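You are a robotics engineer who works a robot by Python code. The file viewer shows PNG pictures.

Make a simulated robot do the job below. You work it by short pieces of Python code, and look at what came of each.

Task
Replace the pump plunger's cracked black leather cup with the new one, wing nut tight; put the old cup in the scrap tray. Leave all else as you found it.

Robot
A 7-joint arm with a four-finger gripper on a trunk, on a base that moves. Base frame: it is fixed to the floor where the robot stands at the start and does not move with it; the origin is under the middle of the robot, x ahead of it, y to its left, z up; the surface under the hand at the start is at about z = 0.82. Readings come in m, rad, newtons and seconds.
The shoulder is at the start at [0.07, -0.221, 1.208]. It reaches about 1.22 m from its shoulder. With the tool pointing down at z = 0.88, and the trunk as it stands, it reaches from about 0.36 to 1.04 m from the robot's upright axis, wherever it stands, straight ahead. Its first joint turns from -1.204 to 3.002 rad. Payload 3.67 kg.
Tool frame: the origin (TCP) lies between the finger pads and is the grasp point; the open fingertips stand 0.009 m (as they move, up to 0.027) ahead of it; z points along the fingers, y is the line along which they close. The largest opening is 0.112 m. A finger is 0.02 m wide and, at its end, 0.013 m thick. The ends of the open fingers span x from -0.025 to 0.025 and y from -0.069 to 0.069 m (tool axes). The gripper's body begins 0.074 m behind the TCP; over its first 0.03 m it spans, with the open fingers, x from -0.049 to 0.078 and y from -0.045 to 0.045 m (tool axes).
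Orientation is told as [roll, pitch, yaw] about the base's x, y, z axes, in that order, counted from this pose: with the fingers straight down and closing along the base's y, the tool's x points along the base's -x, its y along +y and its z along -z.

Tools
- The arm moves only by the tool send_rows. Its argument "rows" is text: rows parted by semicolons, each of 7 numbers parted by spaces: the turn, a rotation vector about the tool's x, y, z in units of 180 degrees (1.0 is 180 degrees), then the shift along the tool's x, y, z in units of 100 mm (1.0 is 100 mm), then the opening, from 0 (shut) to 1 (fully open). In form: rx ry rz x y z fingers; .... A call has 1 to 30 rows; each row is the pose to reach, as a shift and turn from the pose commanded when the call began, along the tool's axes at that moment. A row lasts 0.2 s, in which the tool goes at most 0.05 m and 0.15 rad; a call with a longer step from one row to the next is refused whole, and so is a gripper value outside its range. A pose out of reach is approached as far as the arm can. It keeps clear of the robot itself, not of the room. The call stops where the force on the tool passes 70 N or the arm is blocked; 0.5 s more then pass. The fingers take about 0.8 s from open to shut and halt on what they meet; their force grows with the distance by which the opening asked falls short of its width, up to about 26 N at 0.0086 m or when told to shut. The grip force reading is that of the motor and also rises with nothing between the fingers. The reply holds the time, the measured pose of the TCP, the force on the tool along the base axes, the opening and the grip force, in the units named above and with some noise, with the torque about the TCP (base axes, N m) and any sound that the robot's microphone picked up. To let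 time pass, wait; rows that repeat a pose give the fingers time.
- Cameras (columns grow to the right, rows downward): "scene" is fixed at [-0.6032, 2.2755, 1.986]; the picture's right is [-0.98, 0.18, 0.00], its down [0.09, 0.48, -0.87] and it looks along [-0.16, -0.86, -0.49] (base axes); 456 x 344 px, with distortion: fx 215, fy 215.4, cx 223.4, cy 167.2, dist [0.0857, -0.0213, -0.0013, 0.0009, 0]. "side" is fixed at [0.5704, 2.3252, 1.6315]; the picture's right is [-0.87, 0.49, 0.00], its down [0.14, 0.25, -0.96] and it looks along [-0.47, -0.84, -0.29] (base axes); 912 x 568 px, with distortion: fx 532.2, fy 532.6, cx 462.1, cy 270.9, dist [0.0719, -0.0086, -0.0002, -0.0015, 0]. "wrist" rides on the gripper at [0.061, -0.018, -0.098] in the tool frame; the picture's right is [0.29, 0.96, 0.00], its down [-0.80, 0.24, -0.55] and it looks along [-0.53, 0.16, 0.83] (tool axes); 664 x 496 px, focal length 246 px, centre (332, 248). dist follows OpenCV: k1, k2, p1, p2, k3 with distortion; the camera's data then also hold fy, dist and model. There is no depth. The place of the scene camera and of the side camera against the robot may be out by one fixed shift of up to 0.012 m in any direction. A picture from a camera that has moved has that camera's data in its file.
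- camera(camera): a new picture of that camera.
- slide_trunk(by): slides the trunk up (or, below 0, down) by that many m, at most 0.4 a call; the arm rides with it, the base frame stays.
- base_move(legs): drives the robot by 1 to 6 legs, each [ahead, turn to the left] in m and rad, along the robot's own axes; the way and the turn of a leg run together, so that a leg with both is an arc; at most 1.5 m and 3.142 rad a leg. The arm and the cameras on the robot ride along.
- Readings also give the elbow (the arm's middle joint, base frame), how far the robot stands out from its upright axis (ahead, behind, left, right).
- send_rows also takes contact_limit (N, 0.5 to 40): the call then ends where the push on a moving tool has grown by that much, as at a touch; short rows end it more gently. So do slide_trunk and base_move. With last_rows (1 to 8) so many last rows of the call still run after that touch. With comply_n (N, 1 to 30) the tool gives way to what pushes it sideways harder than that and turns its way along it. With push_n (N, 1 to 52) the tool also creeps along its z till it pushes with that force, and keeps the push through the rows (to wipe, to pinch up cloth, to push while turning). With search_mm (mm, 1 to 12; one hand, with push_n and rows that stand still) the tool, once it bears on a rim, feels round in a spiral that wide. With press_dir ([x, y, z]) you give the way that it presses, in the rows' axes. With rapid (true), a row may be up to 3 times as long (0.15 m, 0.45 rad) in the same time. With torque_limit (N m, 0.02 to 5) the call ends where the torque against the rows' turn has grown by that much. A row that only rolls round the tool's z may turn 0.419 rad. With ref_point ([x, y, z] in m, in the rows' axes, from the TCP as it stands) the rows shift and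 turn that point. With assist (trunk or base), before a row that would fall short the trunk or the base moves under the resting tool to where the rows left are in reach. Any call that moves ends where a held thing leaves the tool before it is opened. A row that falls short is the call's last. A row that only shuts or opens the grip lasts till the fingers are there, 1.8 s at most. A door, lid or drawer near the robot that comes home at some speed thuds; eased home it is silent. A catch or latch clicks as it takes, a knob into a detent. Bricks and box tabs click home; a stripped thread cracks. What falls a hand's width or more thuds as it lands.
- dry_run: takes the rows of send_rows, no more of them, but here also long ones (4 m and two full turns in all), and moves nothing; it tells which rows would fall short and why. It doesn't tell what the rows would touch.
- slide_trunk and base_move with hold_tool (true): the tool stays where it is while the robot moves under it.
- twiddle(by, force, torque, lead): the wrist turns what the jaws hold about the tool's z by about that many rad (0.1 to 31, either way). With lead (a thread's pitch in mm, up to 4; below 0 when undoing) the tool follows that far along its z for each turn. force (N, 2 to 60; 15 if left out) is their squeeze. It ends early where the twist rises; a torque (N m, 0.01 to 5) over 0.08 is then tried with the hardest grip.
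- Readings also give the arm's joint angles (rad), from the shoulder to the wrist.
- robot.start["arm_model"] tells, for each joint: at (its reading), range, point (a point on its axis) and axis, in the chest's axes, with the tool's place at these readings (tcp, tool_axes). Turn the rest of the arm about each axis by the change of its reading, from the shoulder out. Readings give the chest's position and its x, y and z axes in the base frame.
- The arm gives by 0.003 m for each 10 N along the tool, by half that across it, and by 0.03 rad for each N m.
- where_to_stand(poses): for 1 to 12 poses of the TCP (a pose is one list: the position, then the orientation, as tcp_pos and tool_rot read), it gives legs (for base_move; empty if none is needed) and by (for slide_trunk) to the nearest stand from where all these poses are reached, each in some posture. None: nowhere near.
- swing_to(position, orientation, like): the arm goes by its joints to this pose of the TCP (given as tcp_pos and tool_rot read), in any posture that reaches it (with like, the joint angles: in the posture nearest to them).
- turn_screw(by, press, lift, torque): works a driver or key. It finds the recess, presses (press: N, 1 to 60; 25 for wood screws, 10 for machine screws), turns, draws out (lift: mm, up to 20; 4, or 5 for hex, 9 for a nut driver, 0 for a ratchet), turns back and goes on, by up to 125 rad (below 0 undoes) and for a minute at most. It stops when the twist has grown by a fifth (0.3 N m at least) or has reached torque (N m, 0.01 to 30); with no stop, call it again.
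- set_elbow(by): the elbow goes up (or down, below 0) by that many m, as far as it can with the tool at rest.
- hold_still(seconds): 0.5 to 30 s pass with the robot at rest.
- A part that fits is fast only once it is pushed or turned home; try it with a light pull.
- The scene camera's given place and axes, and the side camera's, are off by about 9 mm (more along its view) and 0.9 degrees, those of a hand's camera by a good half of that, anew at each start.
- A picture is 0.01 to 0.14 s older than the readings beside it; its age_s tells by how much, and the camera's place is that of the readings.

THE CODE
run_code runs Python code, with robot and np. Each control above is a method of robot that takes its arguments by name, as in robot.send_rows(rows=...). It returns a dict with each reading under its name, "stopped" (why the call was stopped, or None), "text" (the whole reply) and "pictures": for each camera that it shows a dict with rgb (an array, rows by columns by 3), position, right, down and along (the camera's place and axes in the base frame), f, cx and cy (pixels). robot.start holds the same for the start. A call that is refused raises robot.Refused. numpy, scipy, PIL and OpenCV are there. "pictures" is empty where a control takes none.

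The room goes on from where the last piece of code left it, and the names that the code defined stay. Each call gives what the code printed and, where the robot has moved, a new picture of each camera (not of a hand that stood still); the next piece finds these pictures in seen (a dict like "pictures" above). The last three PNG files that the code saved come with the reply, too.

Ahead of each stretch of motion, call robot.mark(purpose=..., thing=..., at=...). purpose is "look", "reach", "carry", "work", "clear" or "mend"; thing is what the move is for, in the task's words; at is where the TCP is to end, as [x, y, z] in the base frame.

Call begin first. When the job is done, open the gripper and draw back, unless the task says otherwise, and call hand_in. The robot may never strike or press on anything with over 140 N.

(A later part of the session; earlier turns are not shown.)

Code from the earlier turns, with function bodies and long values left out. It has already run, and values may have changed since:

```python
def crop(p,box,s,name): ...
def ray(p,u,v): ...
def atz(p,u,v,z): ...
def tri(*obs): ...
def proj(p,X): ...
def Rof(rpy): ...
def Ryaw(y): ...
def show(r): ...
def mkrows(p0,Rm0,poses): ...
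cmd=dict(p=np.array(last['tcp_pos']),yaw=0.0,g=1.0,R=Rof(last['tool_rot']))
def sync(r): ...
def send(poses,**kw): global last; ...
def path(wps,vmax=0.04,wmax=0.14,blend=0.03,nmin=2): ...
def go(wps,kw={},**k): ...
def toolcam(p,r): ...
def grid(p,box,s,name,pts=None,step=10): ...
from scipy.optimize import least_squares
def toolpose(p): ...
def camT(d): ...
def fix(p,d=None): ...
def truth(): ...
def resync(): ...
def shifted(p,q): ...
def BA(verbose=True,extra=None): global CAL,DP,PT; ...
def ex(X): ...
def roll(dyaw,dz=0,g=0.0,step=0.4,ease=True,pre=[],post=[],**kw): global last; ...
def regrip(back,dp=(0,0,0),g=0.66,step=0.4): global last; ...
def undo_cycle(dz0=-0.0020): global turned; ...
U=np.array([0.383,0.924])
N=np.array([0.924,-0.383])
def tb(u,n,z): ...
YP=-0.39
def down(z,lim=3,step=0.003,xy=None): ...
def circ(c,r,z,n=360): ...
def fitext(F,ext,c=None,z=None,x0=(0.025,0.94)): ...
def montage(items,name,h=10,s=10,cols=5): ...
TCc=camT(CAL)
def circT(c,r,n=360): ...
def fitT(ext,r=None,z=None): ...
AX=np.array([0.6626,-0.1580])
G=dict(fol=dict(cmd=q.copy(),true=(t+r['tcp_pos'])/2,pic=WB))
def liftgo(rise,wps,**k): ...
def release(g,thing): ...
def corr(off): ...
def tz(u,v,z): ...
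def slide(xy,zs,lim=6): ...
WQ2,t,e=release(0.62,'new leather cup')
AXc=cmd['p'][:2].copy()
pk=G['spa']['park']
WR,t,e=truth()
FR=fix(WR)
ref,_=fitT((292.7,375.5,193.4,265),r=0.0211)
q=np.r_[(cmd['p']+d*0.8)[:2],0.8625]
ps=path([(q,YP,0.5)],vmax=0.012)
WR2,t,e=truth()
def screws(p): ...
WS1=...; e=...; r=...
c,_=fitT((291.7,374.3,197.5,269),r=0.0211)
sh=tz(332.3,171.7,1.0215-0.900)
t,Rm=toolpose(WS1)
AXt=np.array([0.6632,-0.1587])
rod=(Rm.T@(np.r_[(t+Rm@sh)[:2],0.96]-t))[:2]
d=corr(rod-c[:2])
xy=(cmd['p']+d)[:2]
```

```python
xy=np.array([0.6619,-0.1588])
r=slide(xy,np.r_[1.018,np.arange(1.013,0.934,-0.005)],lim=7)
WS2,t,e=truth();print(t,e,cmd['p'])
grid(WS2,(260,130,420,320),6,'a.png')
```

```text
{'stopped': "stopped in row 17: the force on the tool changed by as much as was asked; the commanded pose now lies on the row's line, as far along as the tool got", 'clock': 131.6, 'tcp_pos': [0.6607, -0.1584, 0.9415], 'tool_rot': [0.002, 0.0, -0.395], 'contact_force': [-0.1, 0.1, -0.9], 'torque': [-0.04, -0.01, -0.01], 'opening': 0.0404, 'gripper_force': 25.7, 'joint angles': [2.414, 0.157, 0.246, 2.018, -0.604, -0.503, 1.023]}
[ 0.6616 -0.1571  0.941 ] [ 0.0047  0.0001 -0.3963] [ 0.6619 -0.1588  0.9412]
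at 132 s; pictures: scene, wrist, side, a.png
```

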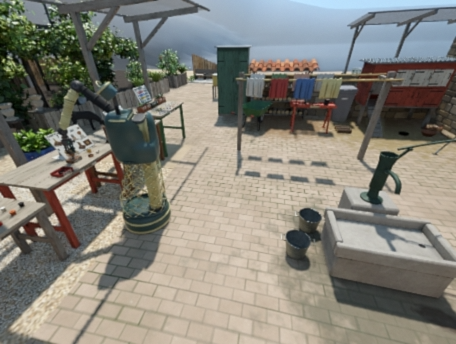

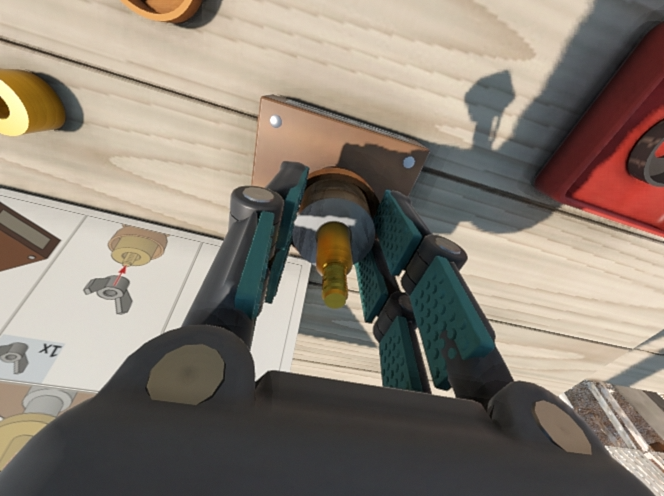

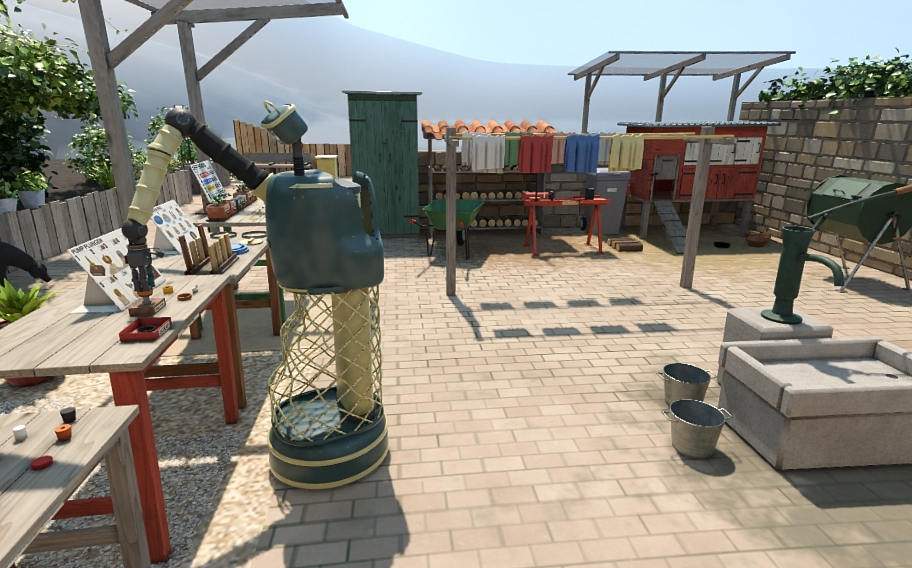

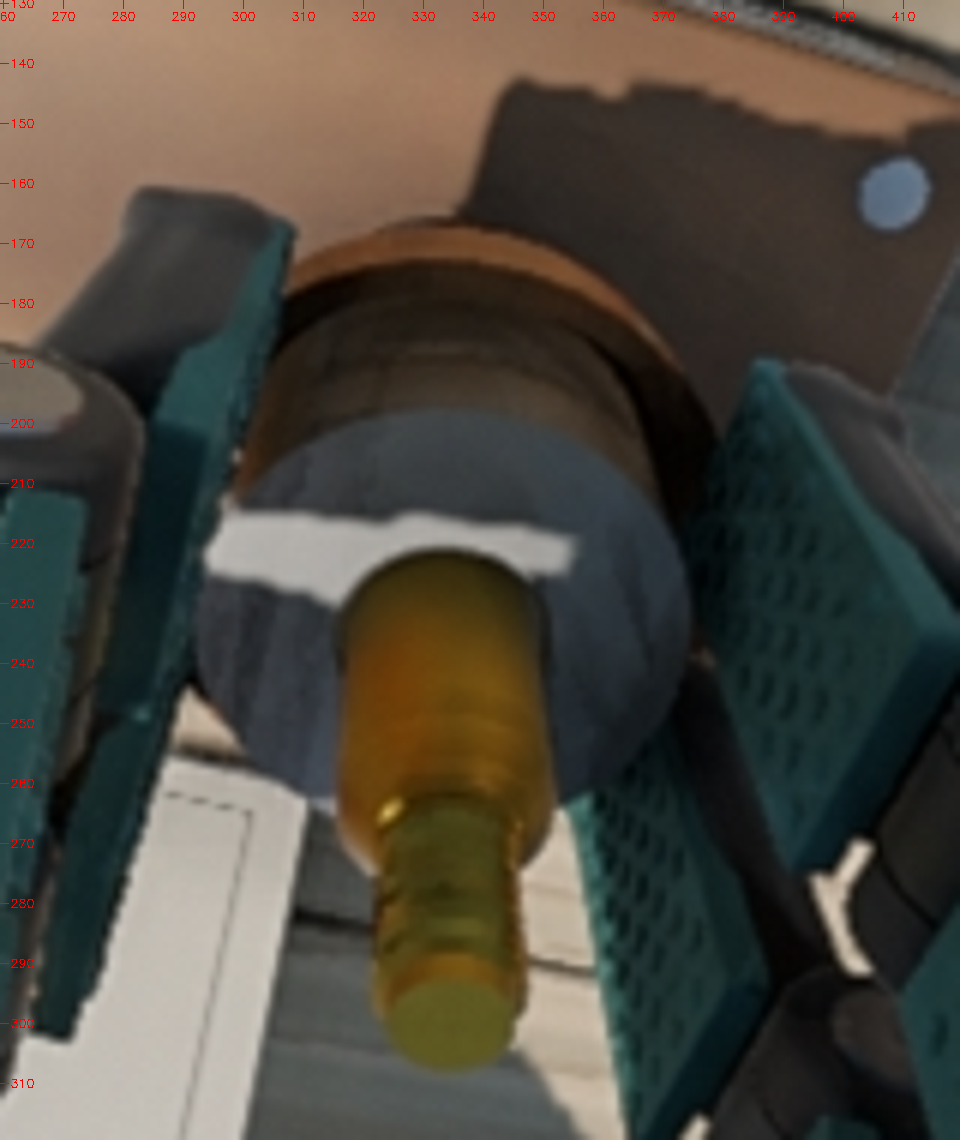

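```python
WS3,t,e=release(0.5,'spacer')
pk=G['cup']['park'];p0=cmd['p'].copy()
robot.mark(purpose='reach',thing='upper leather cup',at=G['cup']['parktrue'].tolist())
r=go([((*p0[:2],1.025),YP,0.52),(tb(-0.11,-0.073,1.01),YP,0.68),((*pk[:2],0.93),YP,0.7),((*pk[:2],0.87),YP,0.7)],blend=0.03)
WT,t,e=truth();print(t,e)
FT=fix(WT)
grid(WT,(260,130,420,300),6,'a.png',proj(FT,circ(G['cup']['parktrue'][:2]+0.0008*N,0.0285,0.837,40)))
```

```text
{'stopped': None, 'clock': 132.2, 'tcp_pos': [0.6614, -0.1565, 0.9415], 'tool_rot': [0.002, 0.0, -0.395], 'contact_force': [-0.4, 0.5, -0.4], 'torque': [-0.01, 0.01, -0.01], 'opening': 0.0556, 'gripper_force': 0.1, 'joint angles': [2.412, 0.155, 0.248, 2.018, -0.604, -0.503, 1.025]}
{'stopped': None, 'clock': 135.5, 'tcp_pos': [0.5267, -0.2466, 0.8694], 'tool_rot': [0.004, -0.002, -0.395], 'contact_force': [0.5, 0.6, -0.2], 'torque': [0.03, -0.02, -0.02], 'opening': 0.078, 'gripper_force': 0.0, 'joint angles': [2.4, 0.103, -0.005, 2.313, -0.712, -0.106, 1.031]}
[ 0.5275 -0.2463  0.868 ] [ 0.0045 -0.0023 -0.3951]
at 136 s; pictures: scene, wrist, side, a.png
```

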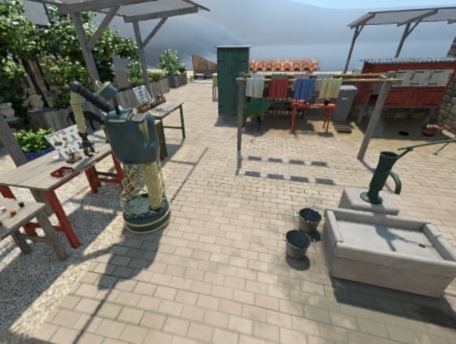

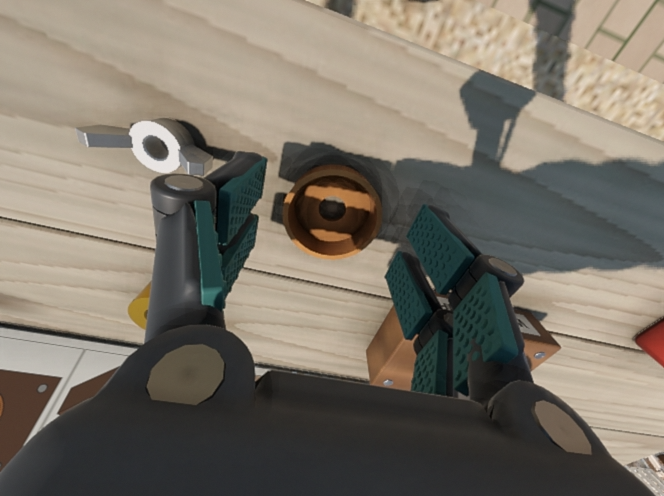

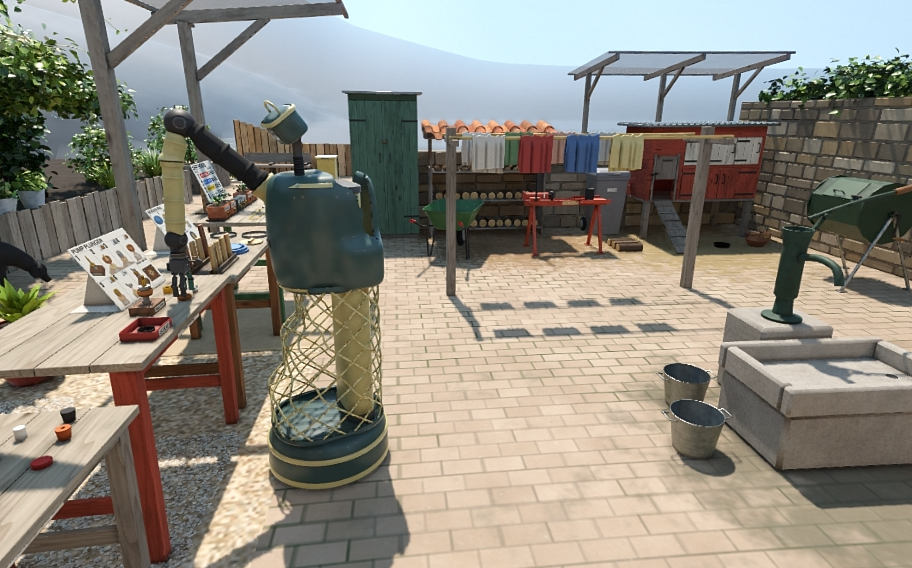

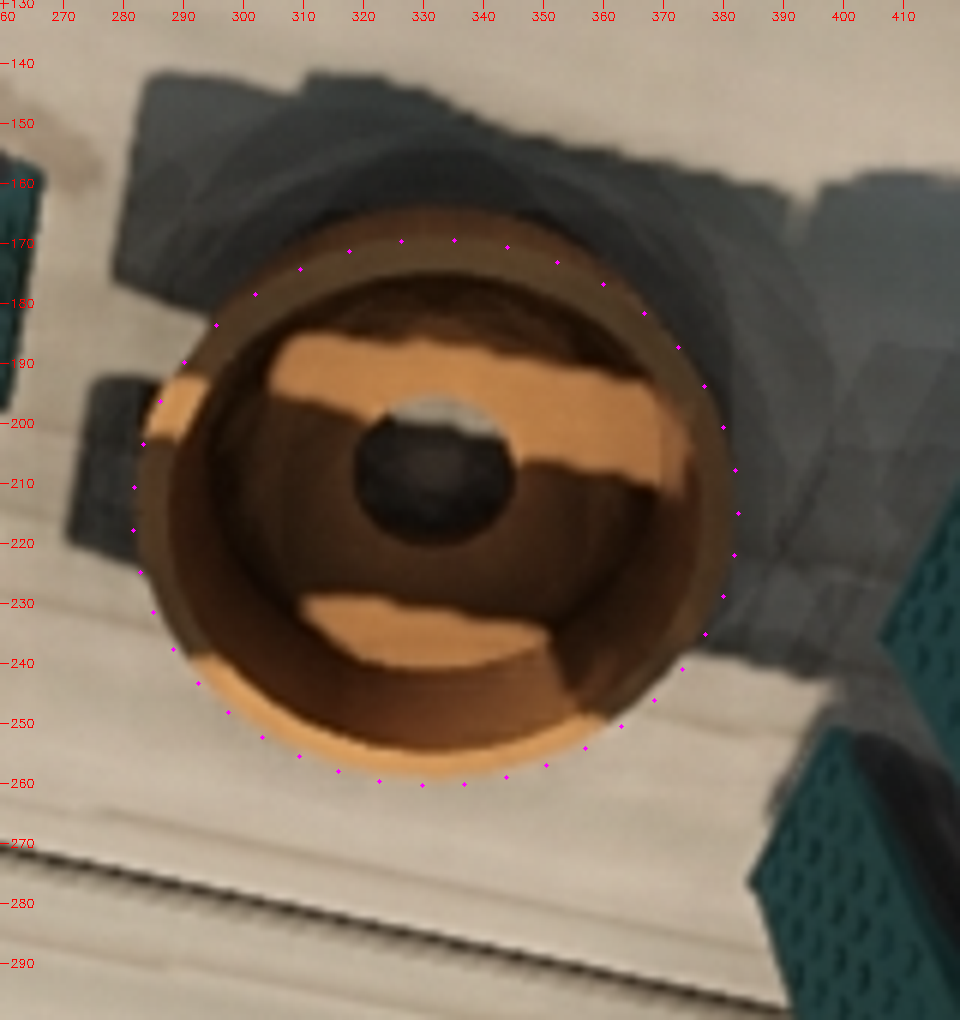

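```python
c,_=fitT((282.3,381.8,168.7,259),r=0.0285);print(c,_)
d=corr(c[:2]-[-0.0006,0]);print(d)
q=np.r_[(cmd['p']+d*0.6)[:2],0.8495]
ps=path([(q,YP,0.6)],vmax=0.012)
r=send(ps+[(q,YP,0)]);show(r)
WT2,t,e=truth();print(t,e)
grid(WT2,(260,130,420,300),6,'a.png')
if 0.05<r['opening']<0.058:
    AXc=np.array([0.6633,-0.1596])
    robot.mark(purpose='carry',thing='upper leather cup',at=[*AX,0.9575])
    r=liftgo(0.011,[((*q[:2],0.95),YP,0),(tb(-0.08,-0.053,1.04),YP,0),((*AXc,1.04),YP,0),((*AXc,1.007),YP,0)],blend=0.04)
    WU,t,e=truth();print(t,e)
    grid(WU,(290,180,380,260),11,'b.png',step=5)
```

```text
[-0.0019 -0.0005  0.033 ] [-0.0454  0.0456  0.0452 -0.0565]
[ 0.001  -0.0009  0.    ]
{'stopped': None, 'clock': 137.5, 'tcp_pos': [0.5286, -0.2484, 0.848], 'tool_rot': [0.004, 0.0, -0.395], 'contact_force': [-0.7, 0.1, 0.8], 'torque': [0.01, -0.03, -0.02], 'opening': 0.0544, 'gripper_force': 26.1, 'joint angles': [2.349, 0.084, -0.017, 2.295, -0.707, -0.068, 1.028]}
[ 0.5284 -0.2473  0.8472] [ 0.0017  0.0002 -0.3944]
{'stopped': None, 'clock': 140.3, 'tcp_pos': [0.6611, -0.1588, 1.006], 'tool_rot': [0.004, 0.001, -0.395], 'contact_force': [-0.3, -0.5, -0.6], 'torque': [0.05, 0.0, 0.01], 'opening': 0.0544, 'gripper_force': 25.5, 'joint angles': [2.512, 0.199, 0.281, 2.019, -0.572, -0.618, 0.995]}
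[ 0.6616 -0.1588  1.0069] [ 0.0042  0.0002 -0.395 ]
at 140 s; pictures: scene, wrist, side, a.png, b.png
```

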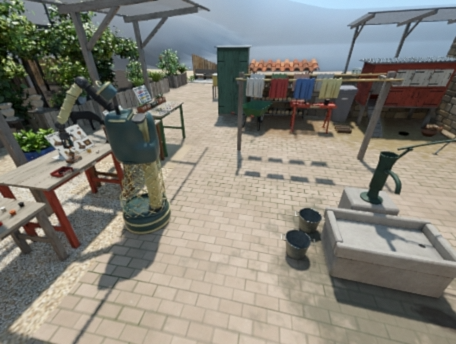

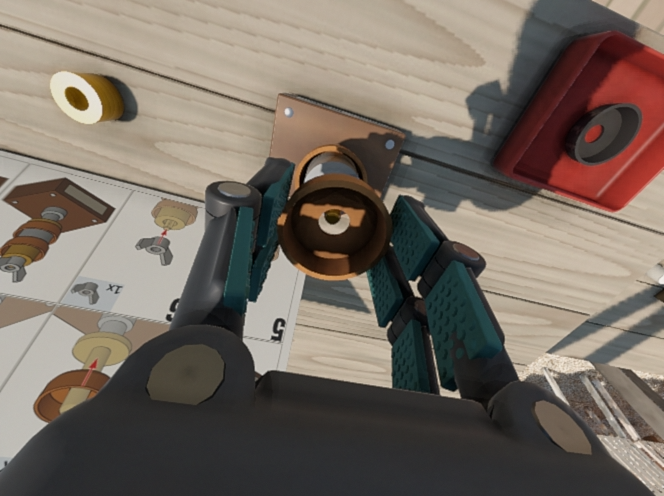

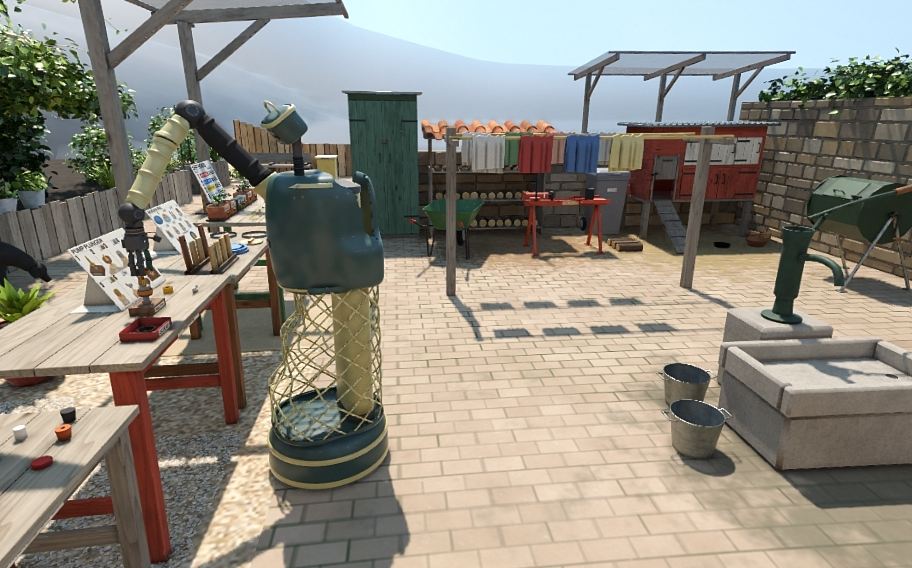

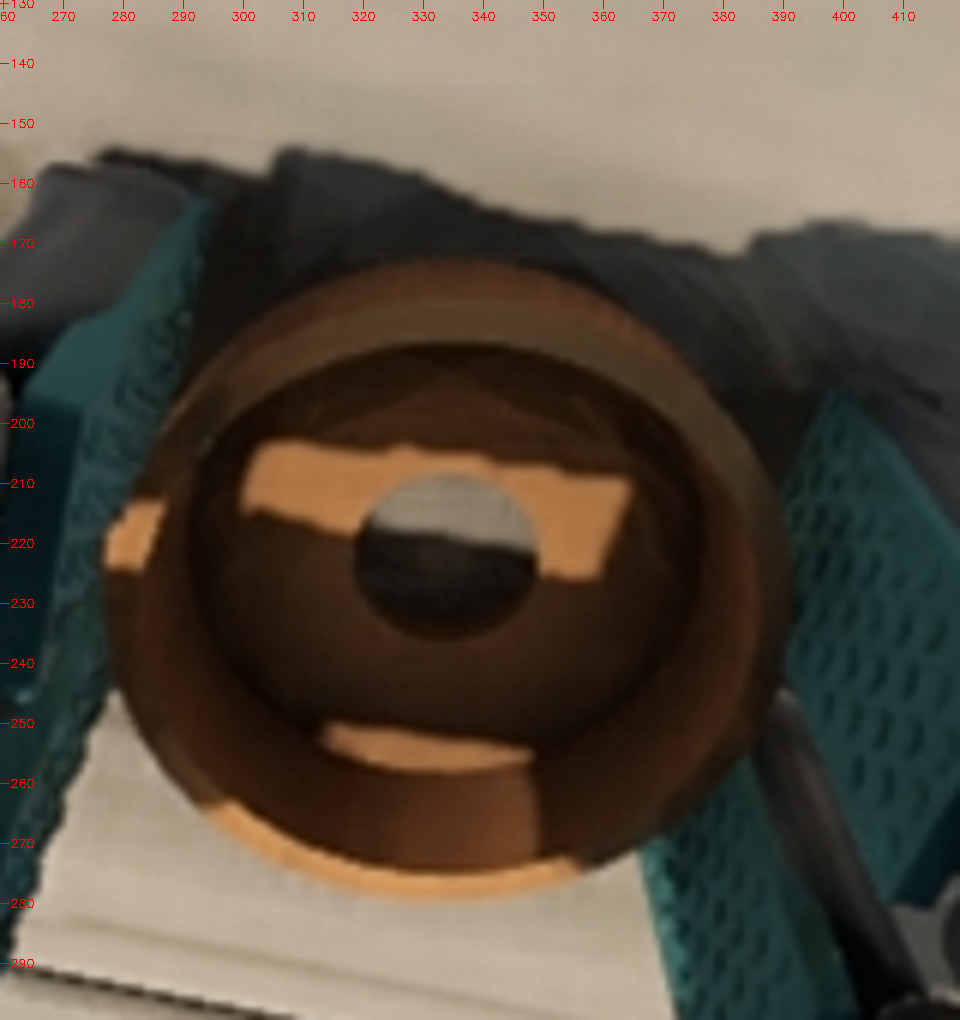

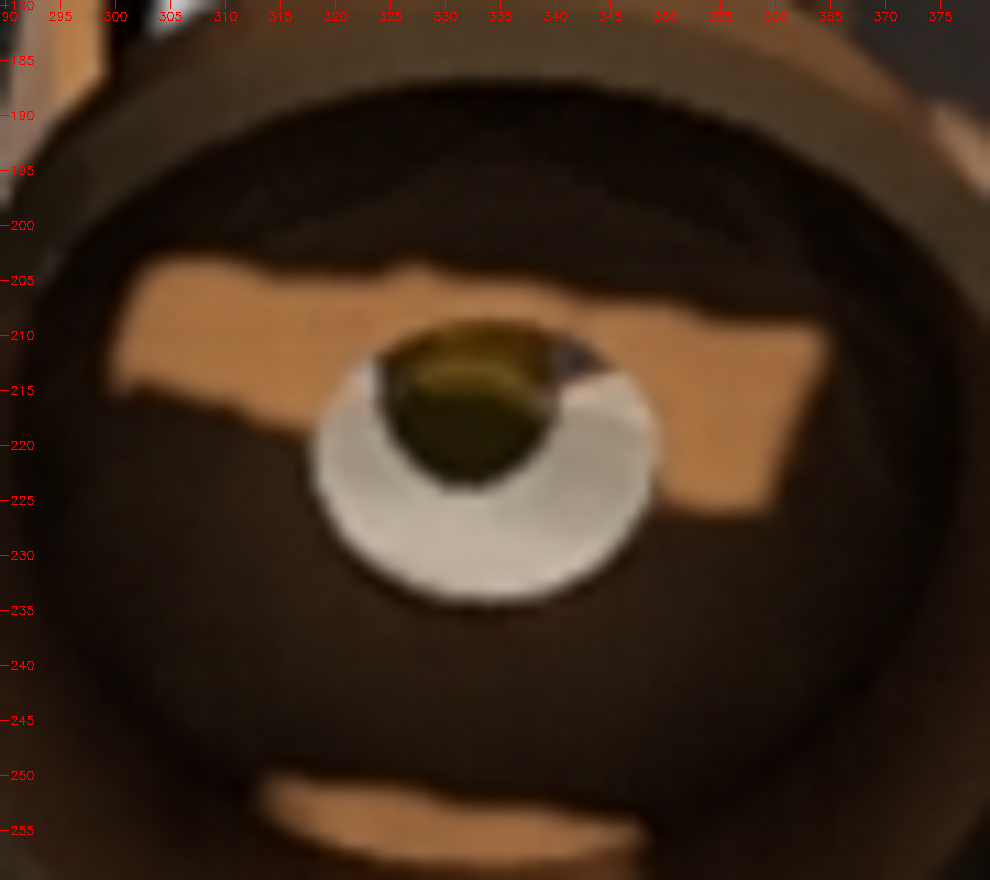

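```python
tipT=tz(332.2,218.2,1.0066-0.973);hole=tz(333.8,222.2,0.0245);print(tipT,hole)
d=corr(tipT[:2]-hole[:2]);print(d)
xy=(cmd['p']+d*0.55)[:2];print(xy)
r=slide(xy,np.r_[1.004,np.arange(0.999,0.948,-0.005)],lim=6)
WU2,t,e=truth();print(t,e,cmd['p'])
grid(WU2,(260,130,420,320),6,'a.png')
```

```text
[-0.0018 -0.0004  0.0336] [ 0.0005 -0.0003  0.0245]
[ 0.002 -0.001  0.   ]
[ 0.6644 -0.1601]
{'stopped': "stopped in row 12: the force on the tool changed by as much as was asked; the commanded pose now lies on the row's line, as far along as the tool got", 'clock': 143.2, 'tcp_pos': [0.6633, -0.1593, 0.956], 'tool_rot': [0.004, 0.0, -0.395], 'contact_force': [-0.2, 0.0, 1.4], 'torque': [0.01, -0.02, 0.02], 'opening': 0.0544, 'gripper_force': 25.5, 'joint angles': [2.435, 0.169, 0.255, 2.012, -0.595, -0.534, 1.012]}
[ 0.6644 -0.1587  0.9554] [ 0.0047 -0.0017 -0.3958] [ 0.6644 -0.1601  0.9557]
at 143 s; pictures: scene, wrist, side, a.png
```

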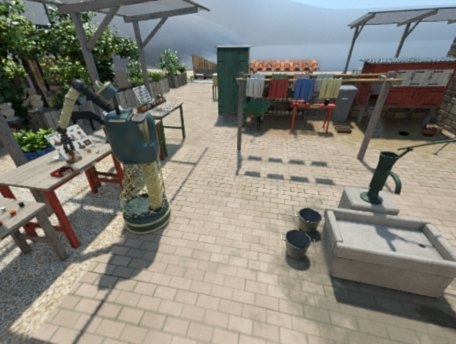

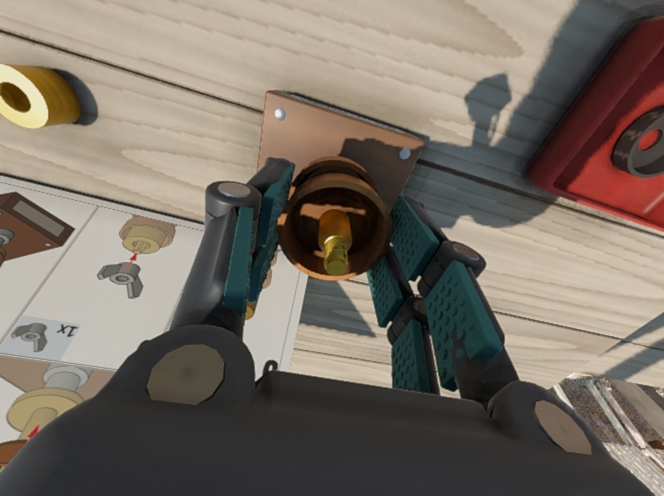

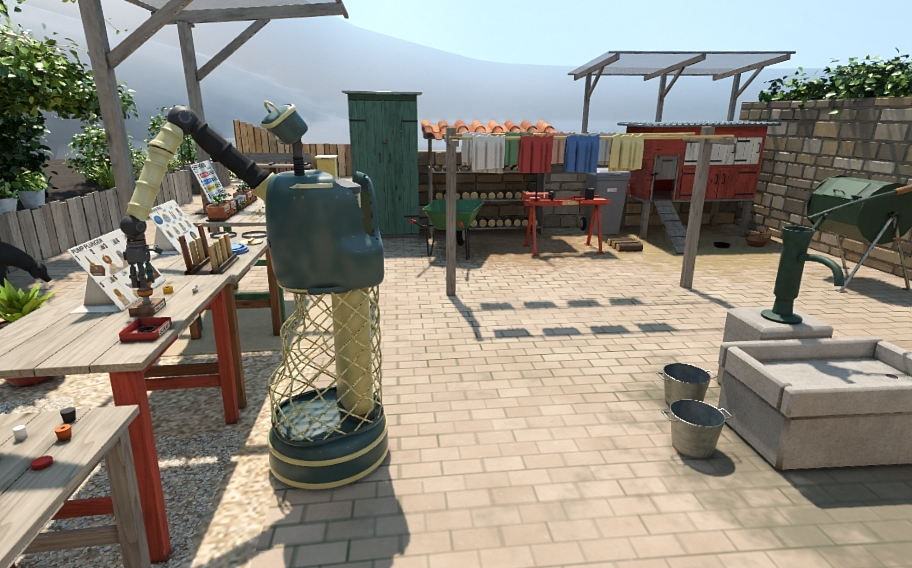

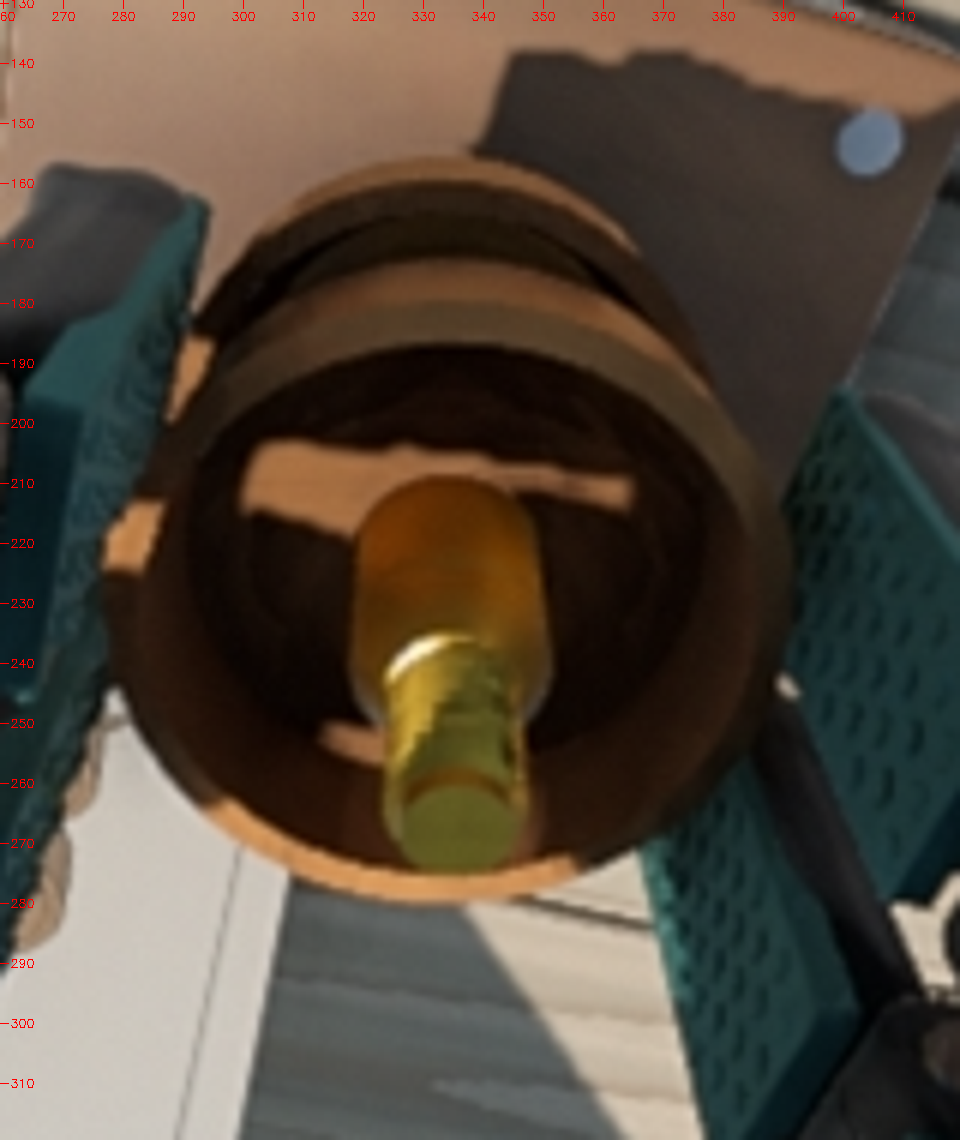

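```python
WU3,t,e=release(0.62,'upper leather cup')
pk=G['fol']['park'];p0=cmd['p'].copy()
robot.mark(purpose='reach',thing='brass follower',at=G['fol']['parktrue'].tolist())
r=go([((*p0[:2],1.025),YP,0.62),(tb(-0.17,0.008,1.0),YP,0.58),((*pk[:2],0.93),YP,0.56),((*pk[:2],0.882),YP,0.56)],blend=0.035)
WV,t,e=truth();print(t,e)
FV=fix(WV)
grid(WV,(260,130,420,300),6,'a.png',proj(FV,circ(G['fol']['parktrue'][:2]+0.001*N,0.02,0.8465,40)))
```

```text
{'stopped': None, 'clock': 143.8, 'tcp_pos': [0.6636, -0.1596, 0.9556], 'tool_rot': [0.002, 0.001, -0.395], 'contact_force': [0.4, -0.9, 0.3], 'torque': [-0.02, 0.0, -0.04], 'opening': 0.0693, 'gripper_force': 0.1, 'joint angles': [2.433, 0.169, 0.255, 2.012, -0.595, -0.534, 1.011]}
{'stopped': None, 'clock': 146.6, 'tcp_pos': [0.5869, -0.3733, 0.8821], 'tool_rot': [0.002, 0.0, -0.395], 'contact_force': [0.3, -0.1, 0.0], 'torque': [0.0, 0.0, 0.02], 'opening': 0.063, 'gripper_force': 0.1, 'joint angles': [2.436, 0.408, -0.084, 2.133, -0.81, -0.346, 0.838]}
[ 0.5863 -0.3744  0.8816] [ 0.0011  0.0002 -0.3958]
at 147 s; pictures: scene, wrist, side, a.png
```

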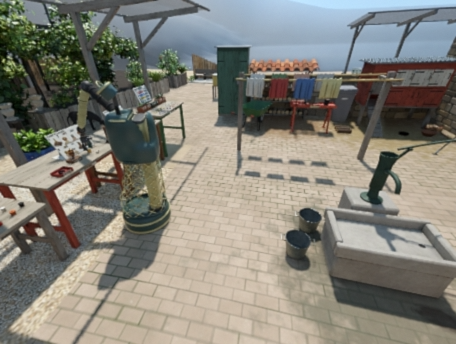

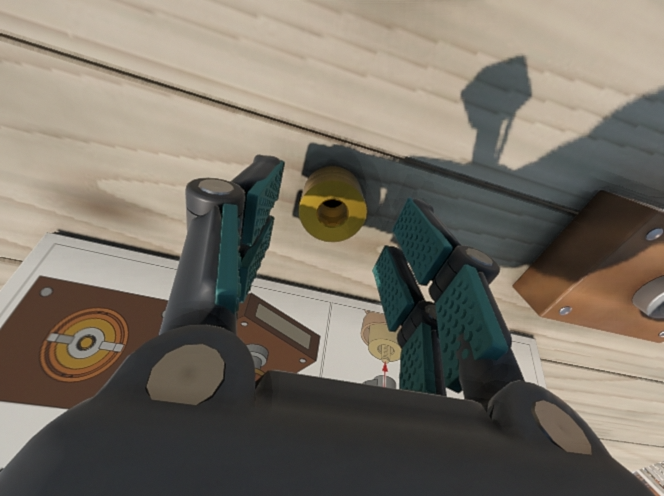

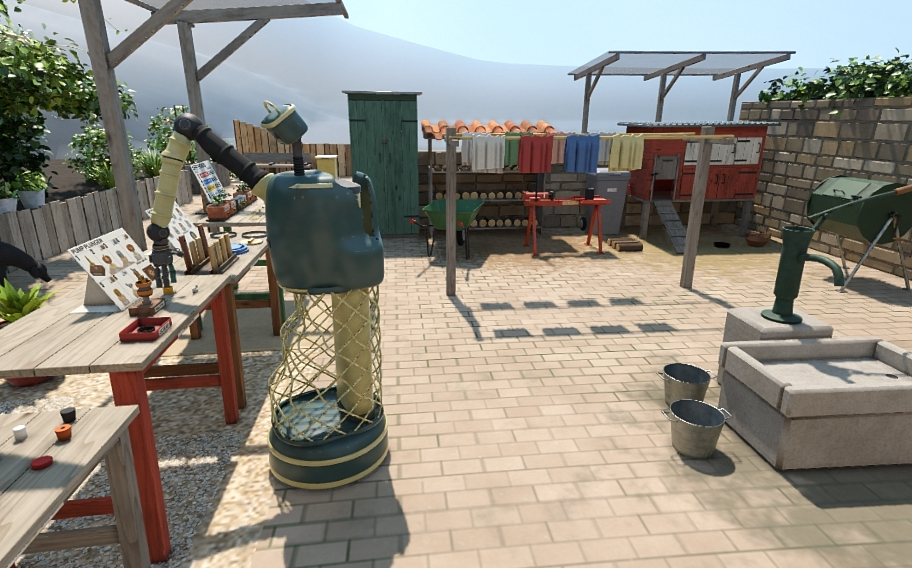

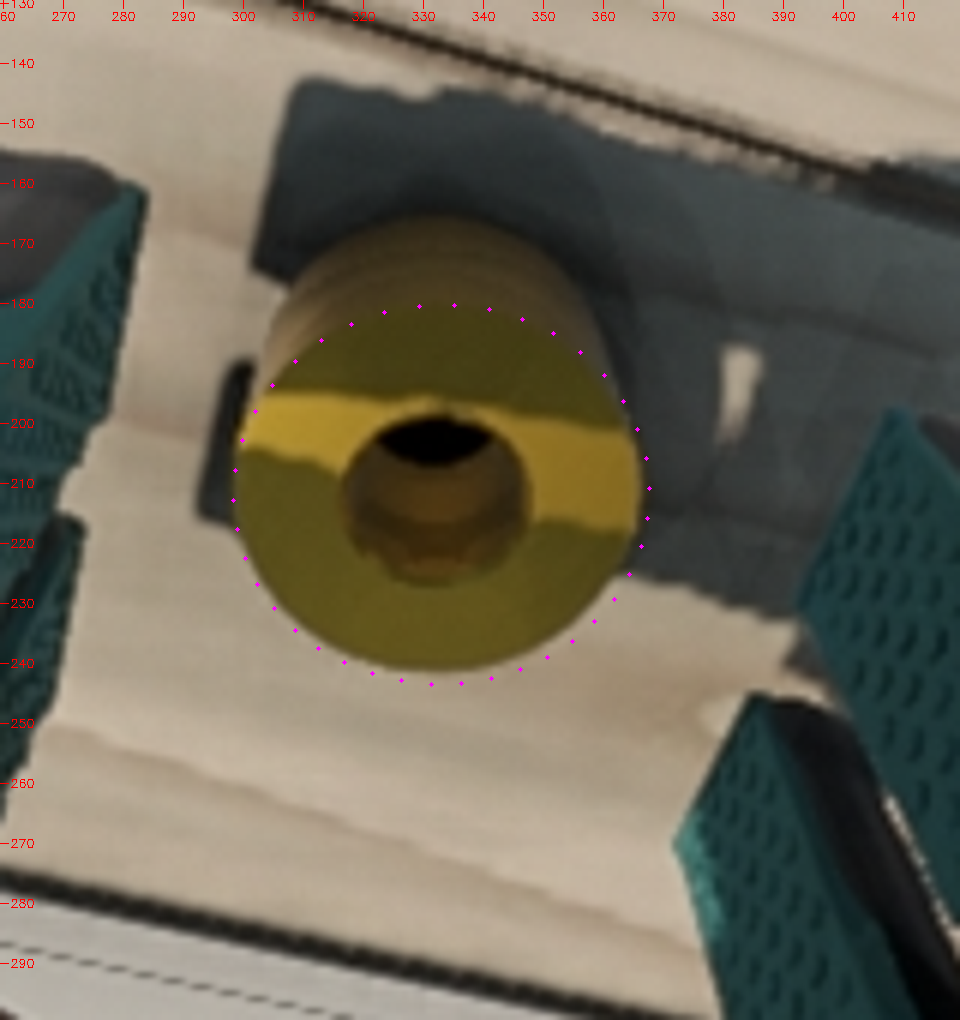

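```python
c,_=fitT((298.3,366.5,180,241.7),r=0.0197);print(c,_)
q=np.r_[cmd['p'][:2]+corr([0,-0.0004])[:2],0.8612]
ps=path([(q,YP,0.48)],vmax=0.012)
r=send(ps+[(q,YP,0)]);show(r)
WV2,t,e=truth();print(t,e)
grid(WV2,(260,130,420,300),6,'a.png')
if 0.034<r['opening']<0.04:
    AXc=np.array([0.6638,-0.1598])
    robot.mark(purpose='carry',thing='brass follower',at=[*AX,0.974])
    r=liftgo(0.011,[((*q[:2],0.95),YP,0),(tb(-0.11,0.005,1.05),YP,0),((*AXc,1.05),YP,0),((*AXc,1.02),YP,0)],blend=0.04)
    WW,t,e=truth();print(t,e)
    grid(WW,(260,90,420,280),6,'b.png',[s_[1] for s_ in screws(WW)])
```

```text
[ 0.0001 -0.0008  0.0362] [ 0.1805 -0.181  -0.1835  0.2137]
{'stopped': None, 'clock': 149.0, 'tcp_pos': [0.5841, -0.3748, 0.8621], 'tool_rot': [0.004, 0.003, -0.392], 'contact_force': [-0.5, -0.1, -0.1], 'torque': [-0.01, 0.0, -0.03], 'opening': 0.0369, 'gripper_force': 25.9, 'joint angles': [2.393, 0.396, -0.089, 2.126, -0.813, -0.302, 0.841]}
[ 0.5843 -0.3743  0.8596] [ 0.0034  0.0009 -0.3944]
{'stopped': None, 'clock': 152.0, 'tcp_pos': [0.6649, -0.1583, 1.0207], 'tool_rot': [0.004, 0.002, -0.396], 'contact_force': [-0.5, 0.8, -2.1], 'torque': [0.0, 0.01, -0.04], 'opening': 0.0369, 'gripper_force': 25.7, 'joint angles': [2.532, 0.197, 0.279, 2.011, -0.543, -0.641, 0.97]}
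[ 0.6639 -0.1589  1.0199] [ 0.0041  0.0002 -0.3967]
at 152 s; pictures: scene, wrist, side, a.png, b.png
```

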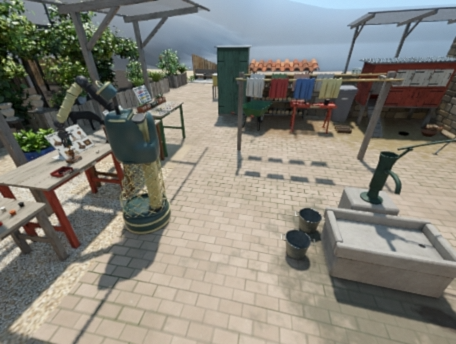

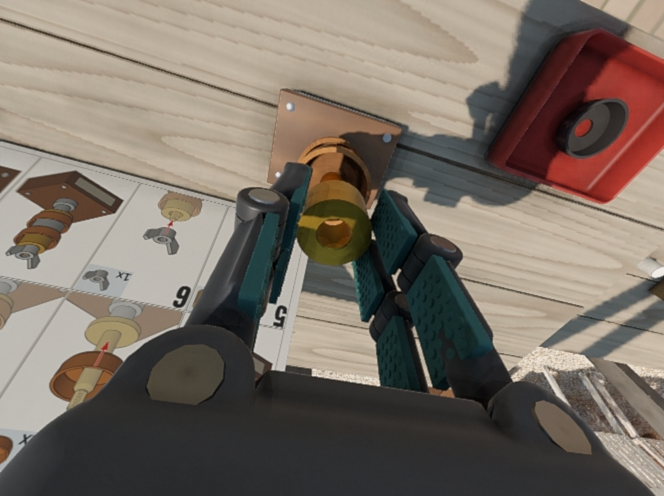

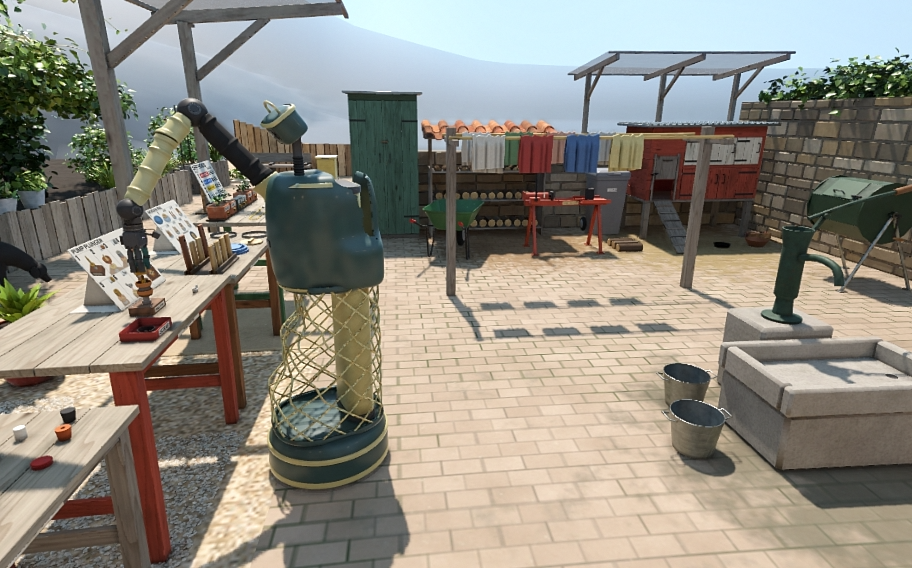

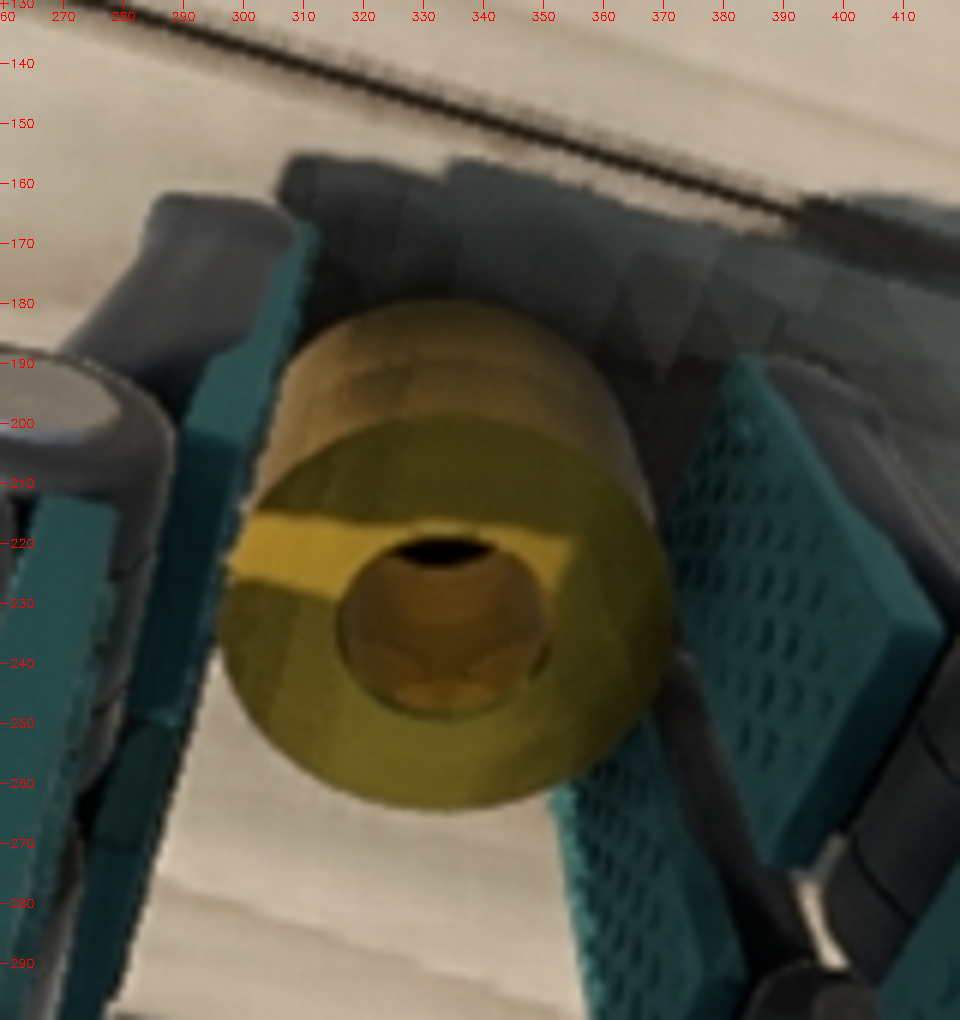

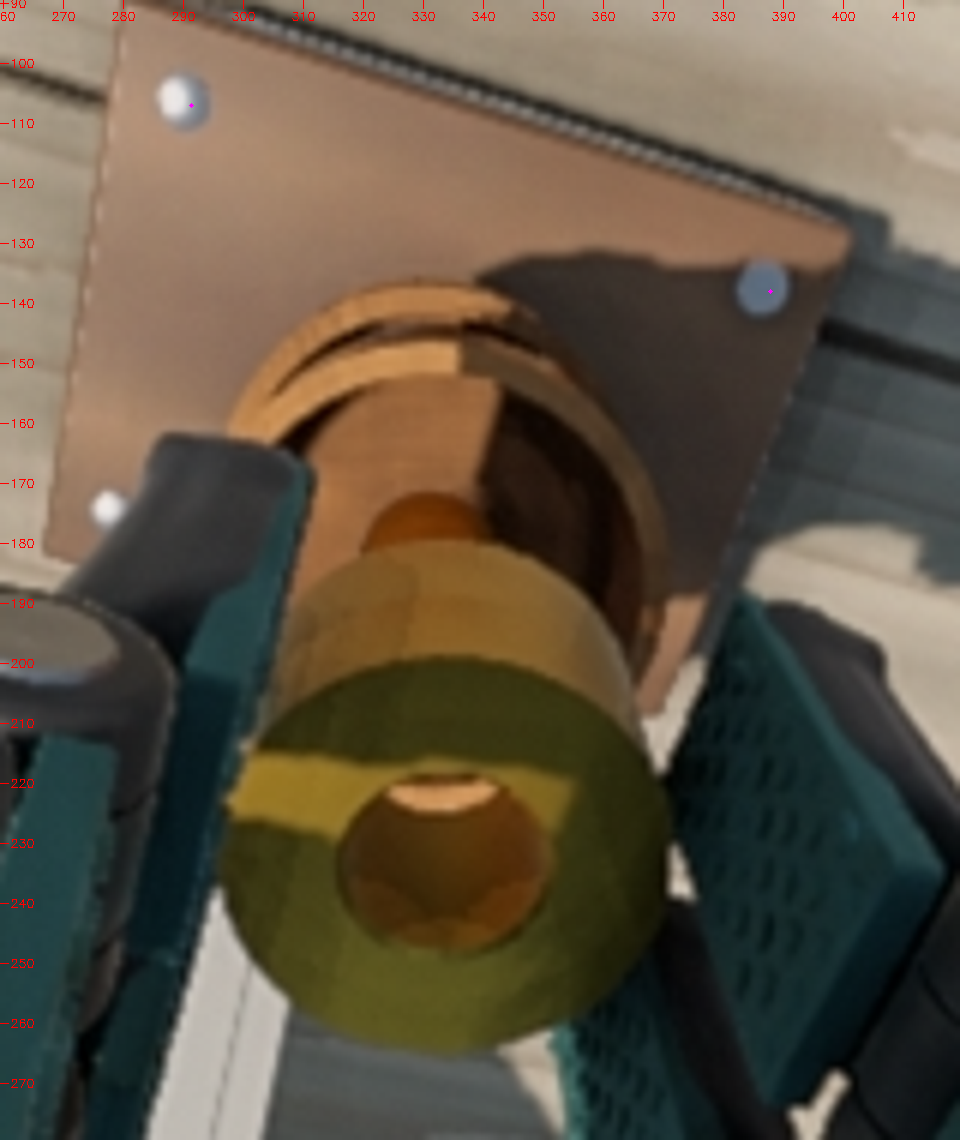

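```python
c,_=fitT((295.3,371.7,198.7,265),r=0.0197);print('in hand',c,_)
def fitxy(ext,r,z):
    def res(x):
        q=proj(TCc,circT([*x,z],r));m=[q[:,0].min(),q[:,0].max(),q[:,1].min(),q[:,1].max()]
        return [a-b for a,b in zip(m,ext) if b is not None]
    return least_squares(res,[0,0],x_scale=.001).x
rim=fitxy((None,370.5,146.3,None),0.0285,1.0203-0.9450);print(rim)
d=corr(rim-c[:2]);print(d)
xy=(cmd['p']+d*0.6)[:2];print(xy)
if np.linalg.norm(d)<0.004:
    r=slide(xy,np.r_[1.017,np.arange(1.012,0.965,-0.005)],lim=7)
    WW2,t,e=truth();print(t,e,cmd['p'])
    grid(WW2,(260,130,420,300),6,'a.png')
```

```text
in hand [-0.0021  0.0002  0.0156] [-0.0004  0.0004  0.0004 -0.0005]
[ 0.0004 -0.0019]
[-0.0031 -0.001   0.    ]
[ 0.6619 -0.1604]
{'stopped': "stopped in row 11: the force on the tool changed by as much as was asked; the commanded pose now lies on the row's line, as far along as the tool got", 'clock': 154.8, 'tcp_pos': [0.6625, -0.1591, 0.9754], 'tool_rot': [0.004, 0.0, -0.396], 'contact_force': [-0.8, 0.2, -1.2], 'torque': [0.0, -0.02, 0.03], 'opening': 0.0369, 'gripper_force': 25.5, 'joint angles': [2.466, 0.169, 0.255, 2.018, -0.565, -0.557, 0.986]}
[ 0.6624 -0.1596  0.9741] [ 0.0031 -0.     -0.3967] [ 0.6619 -0.1604  0.9747]
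at 155 s; pictures: scene, wrist, side, a.png
```

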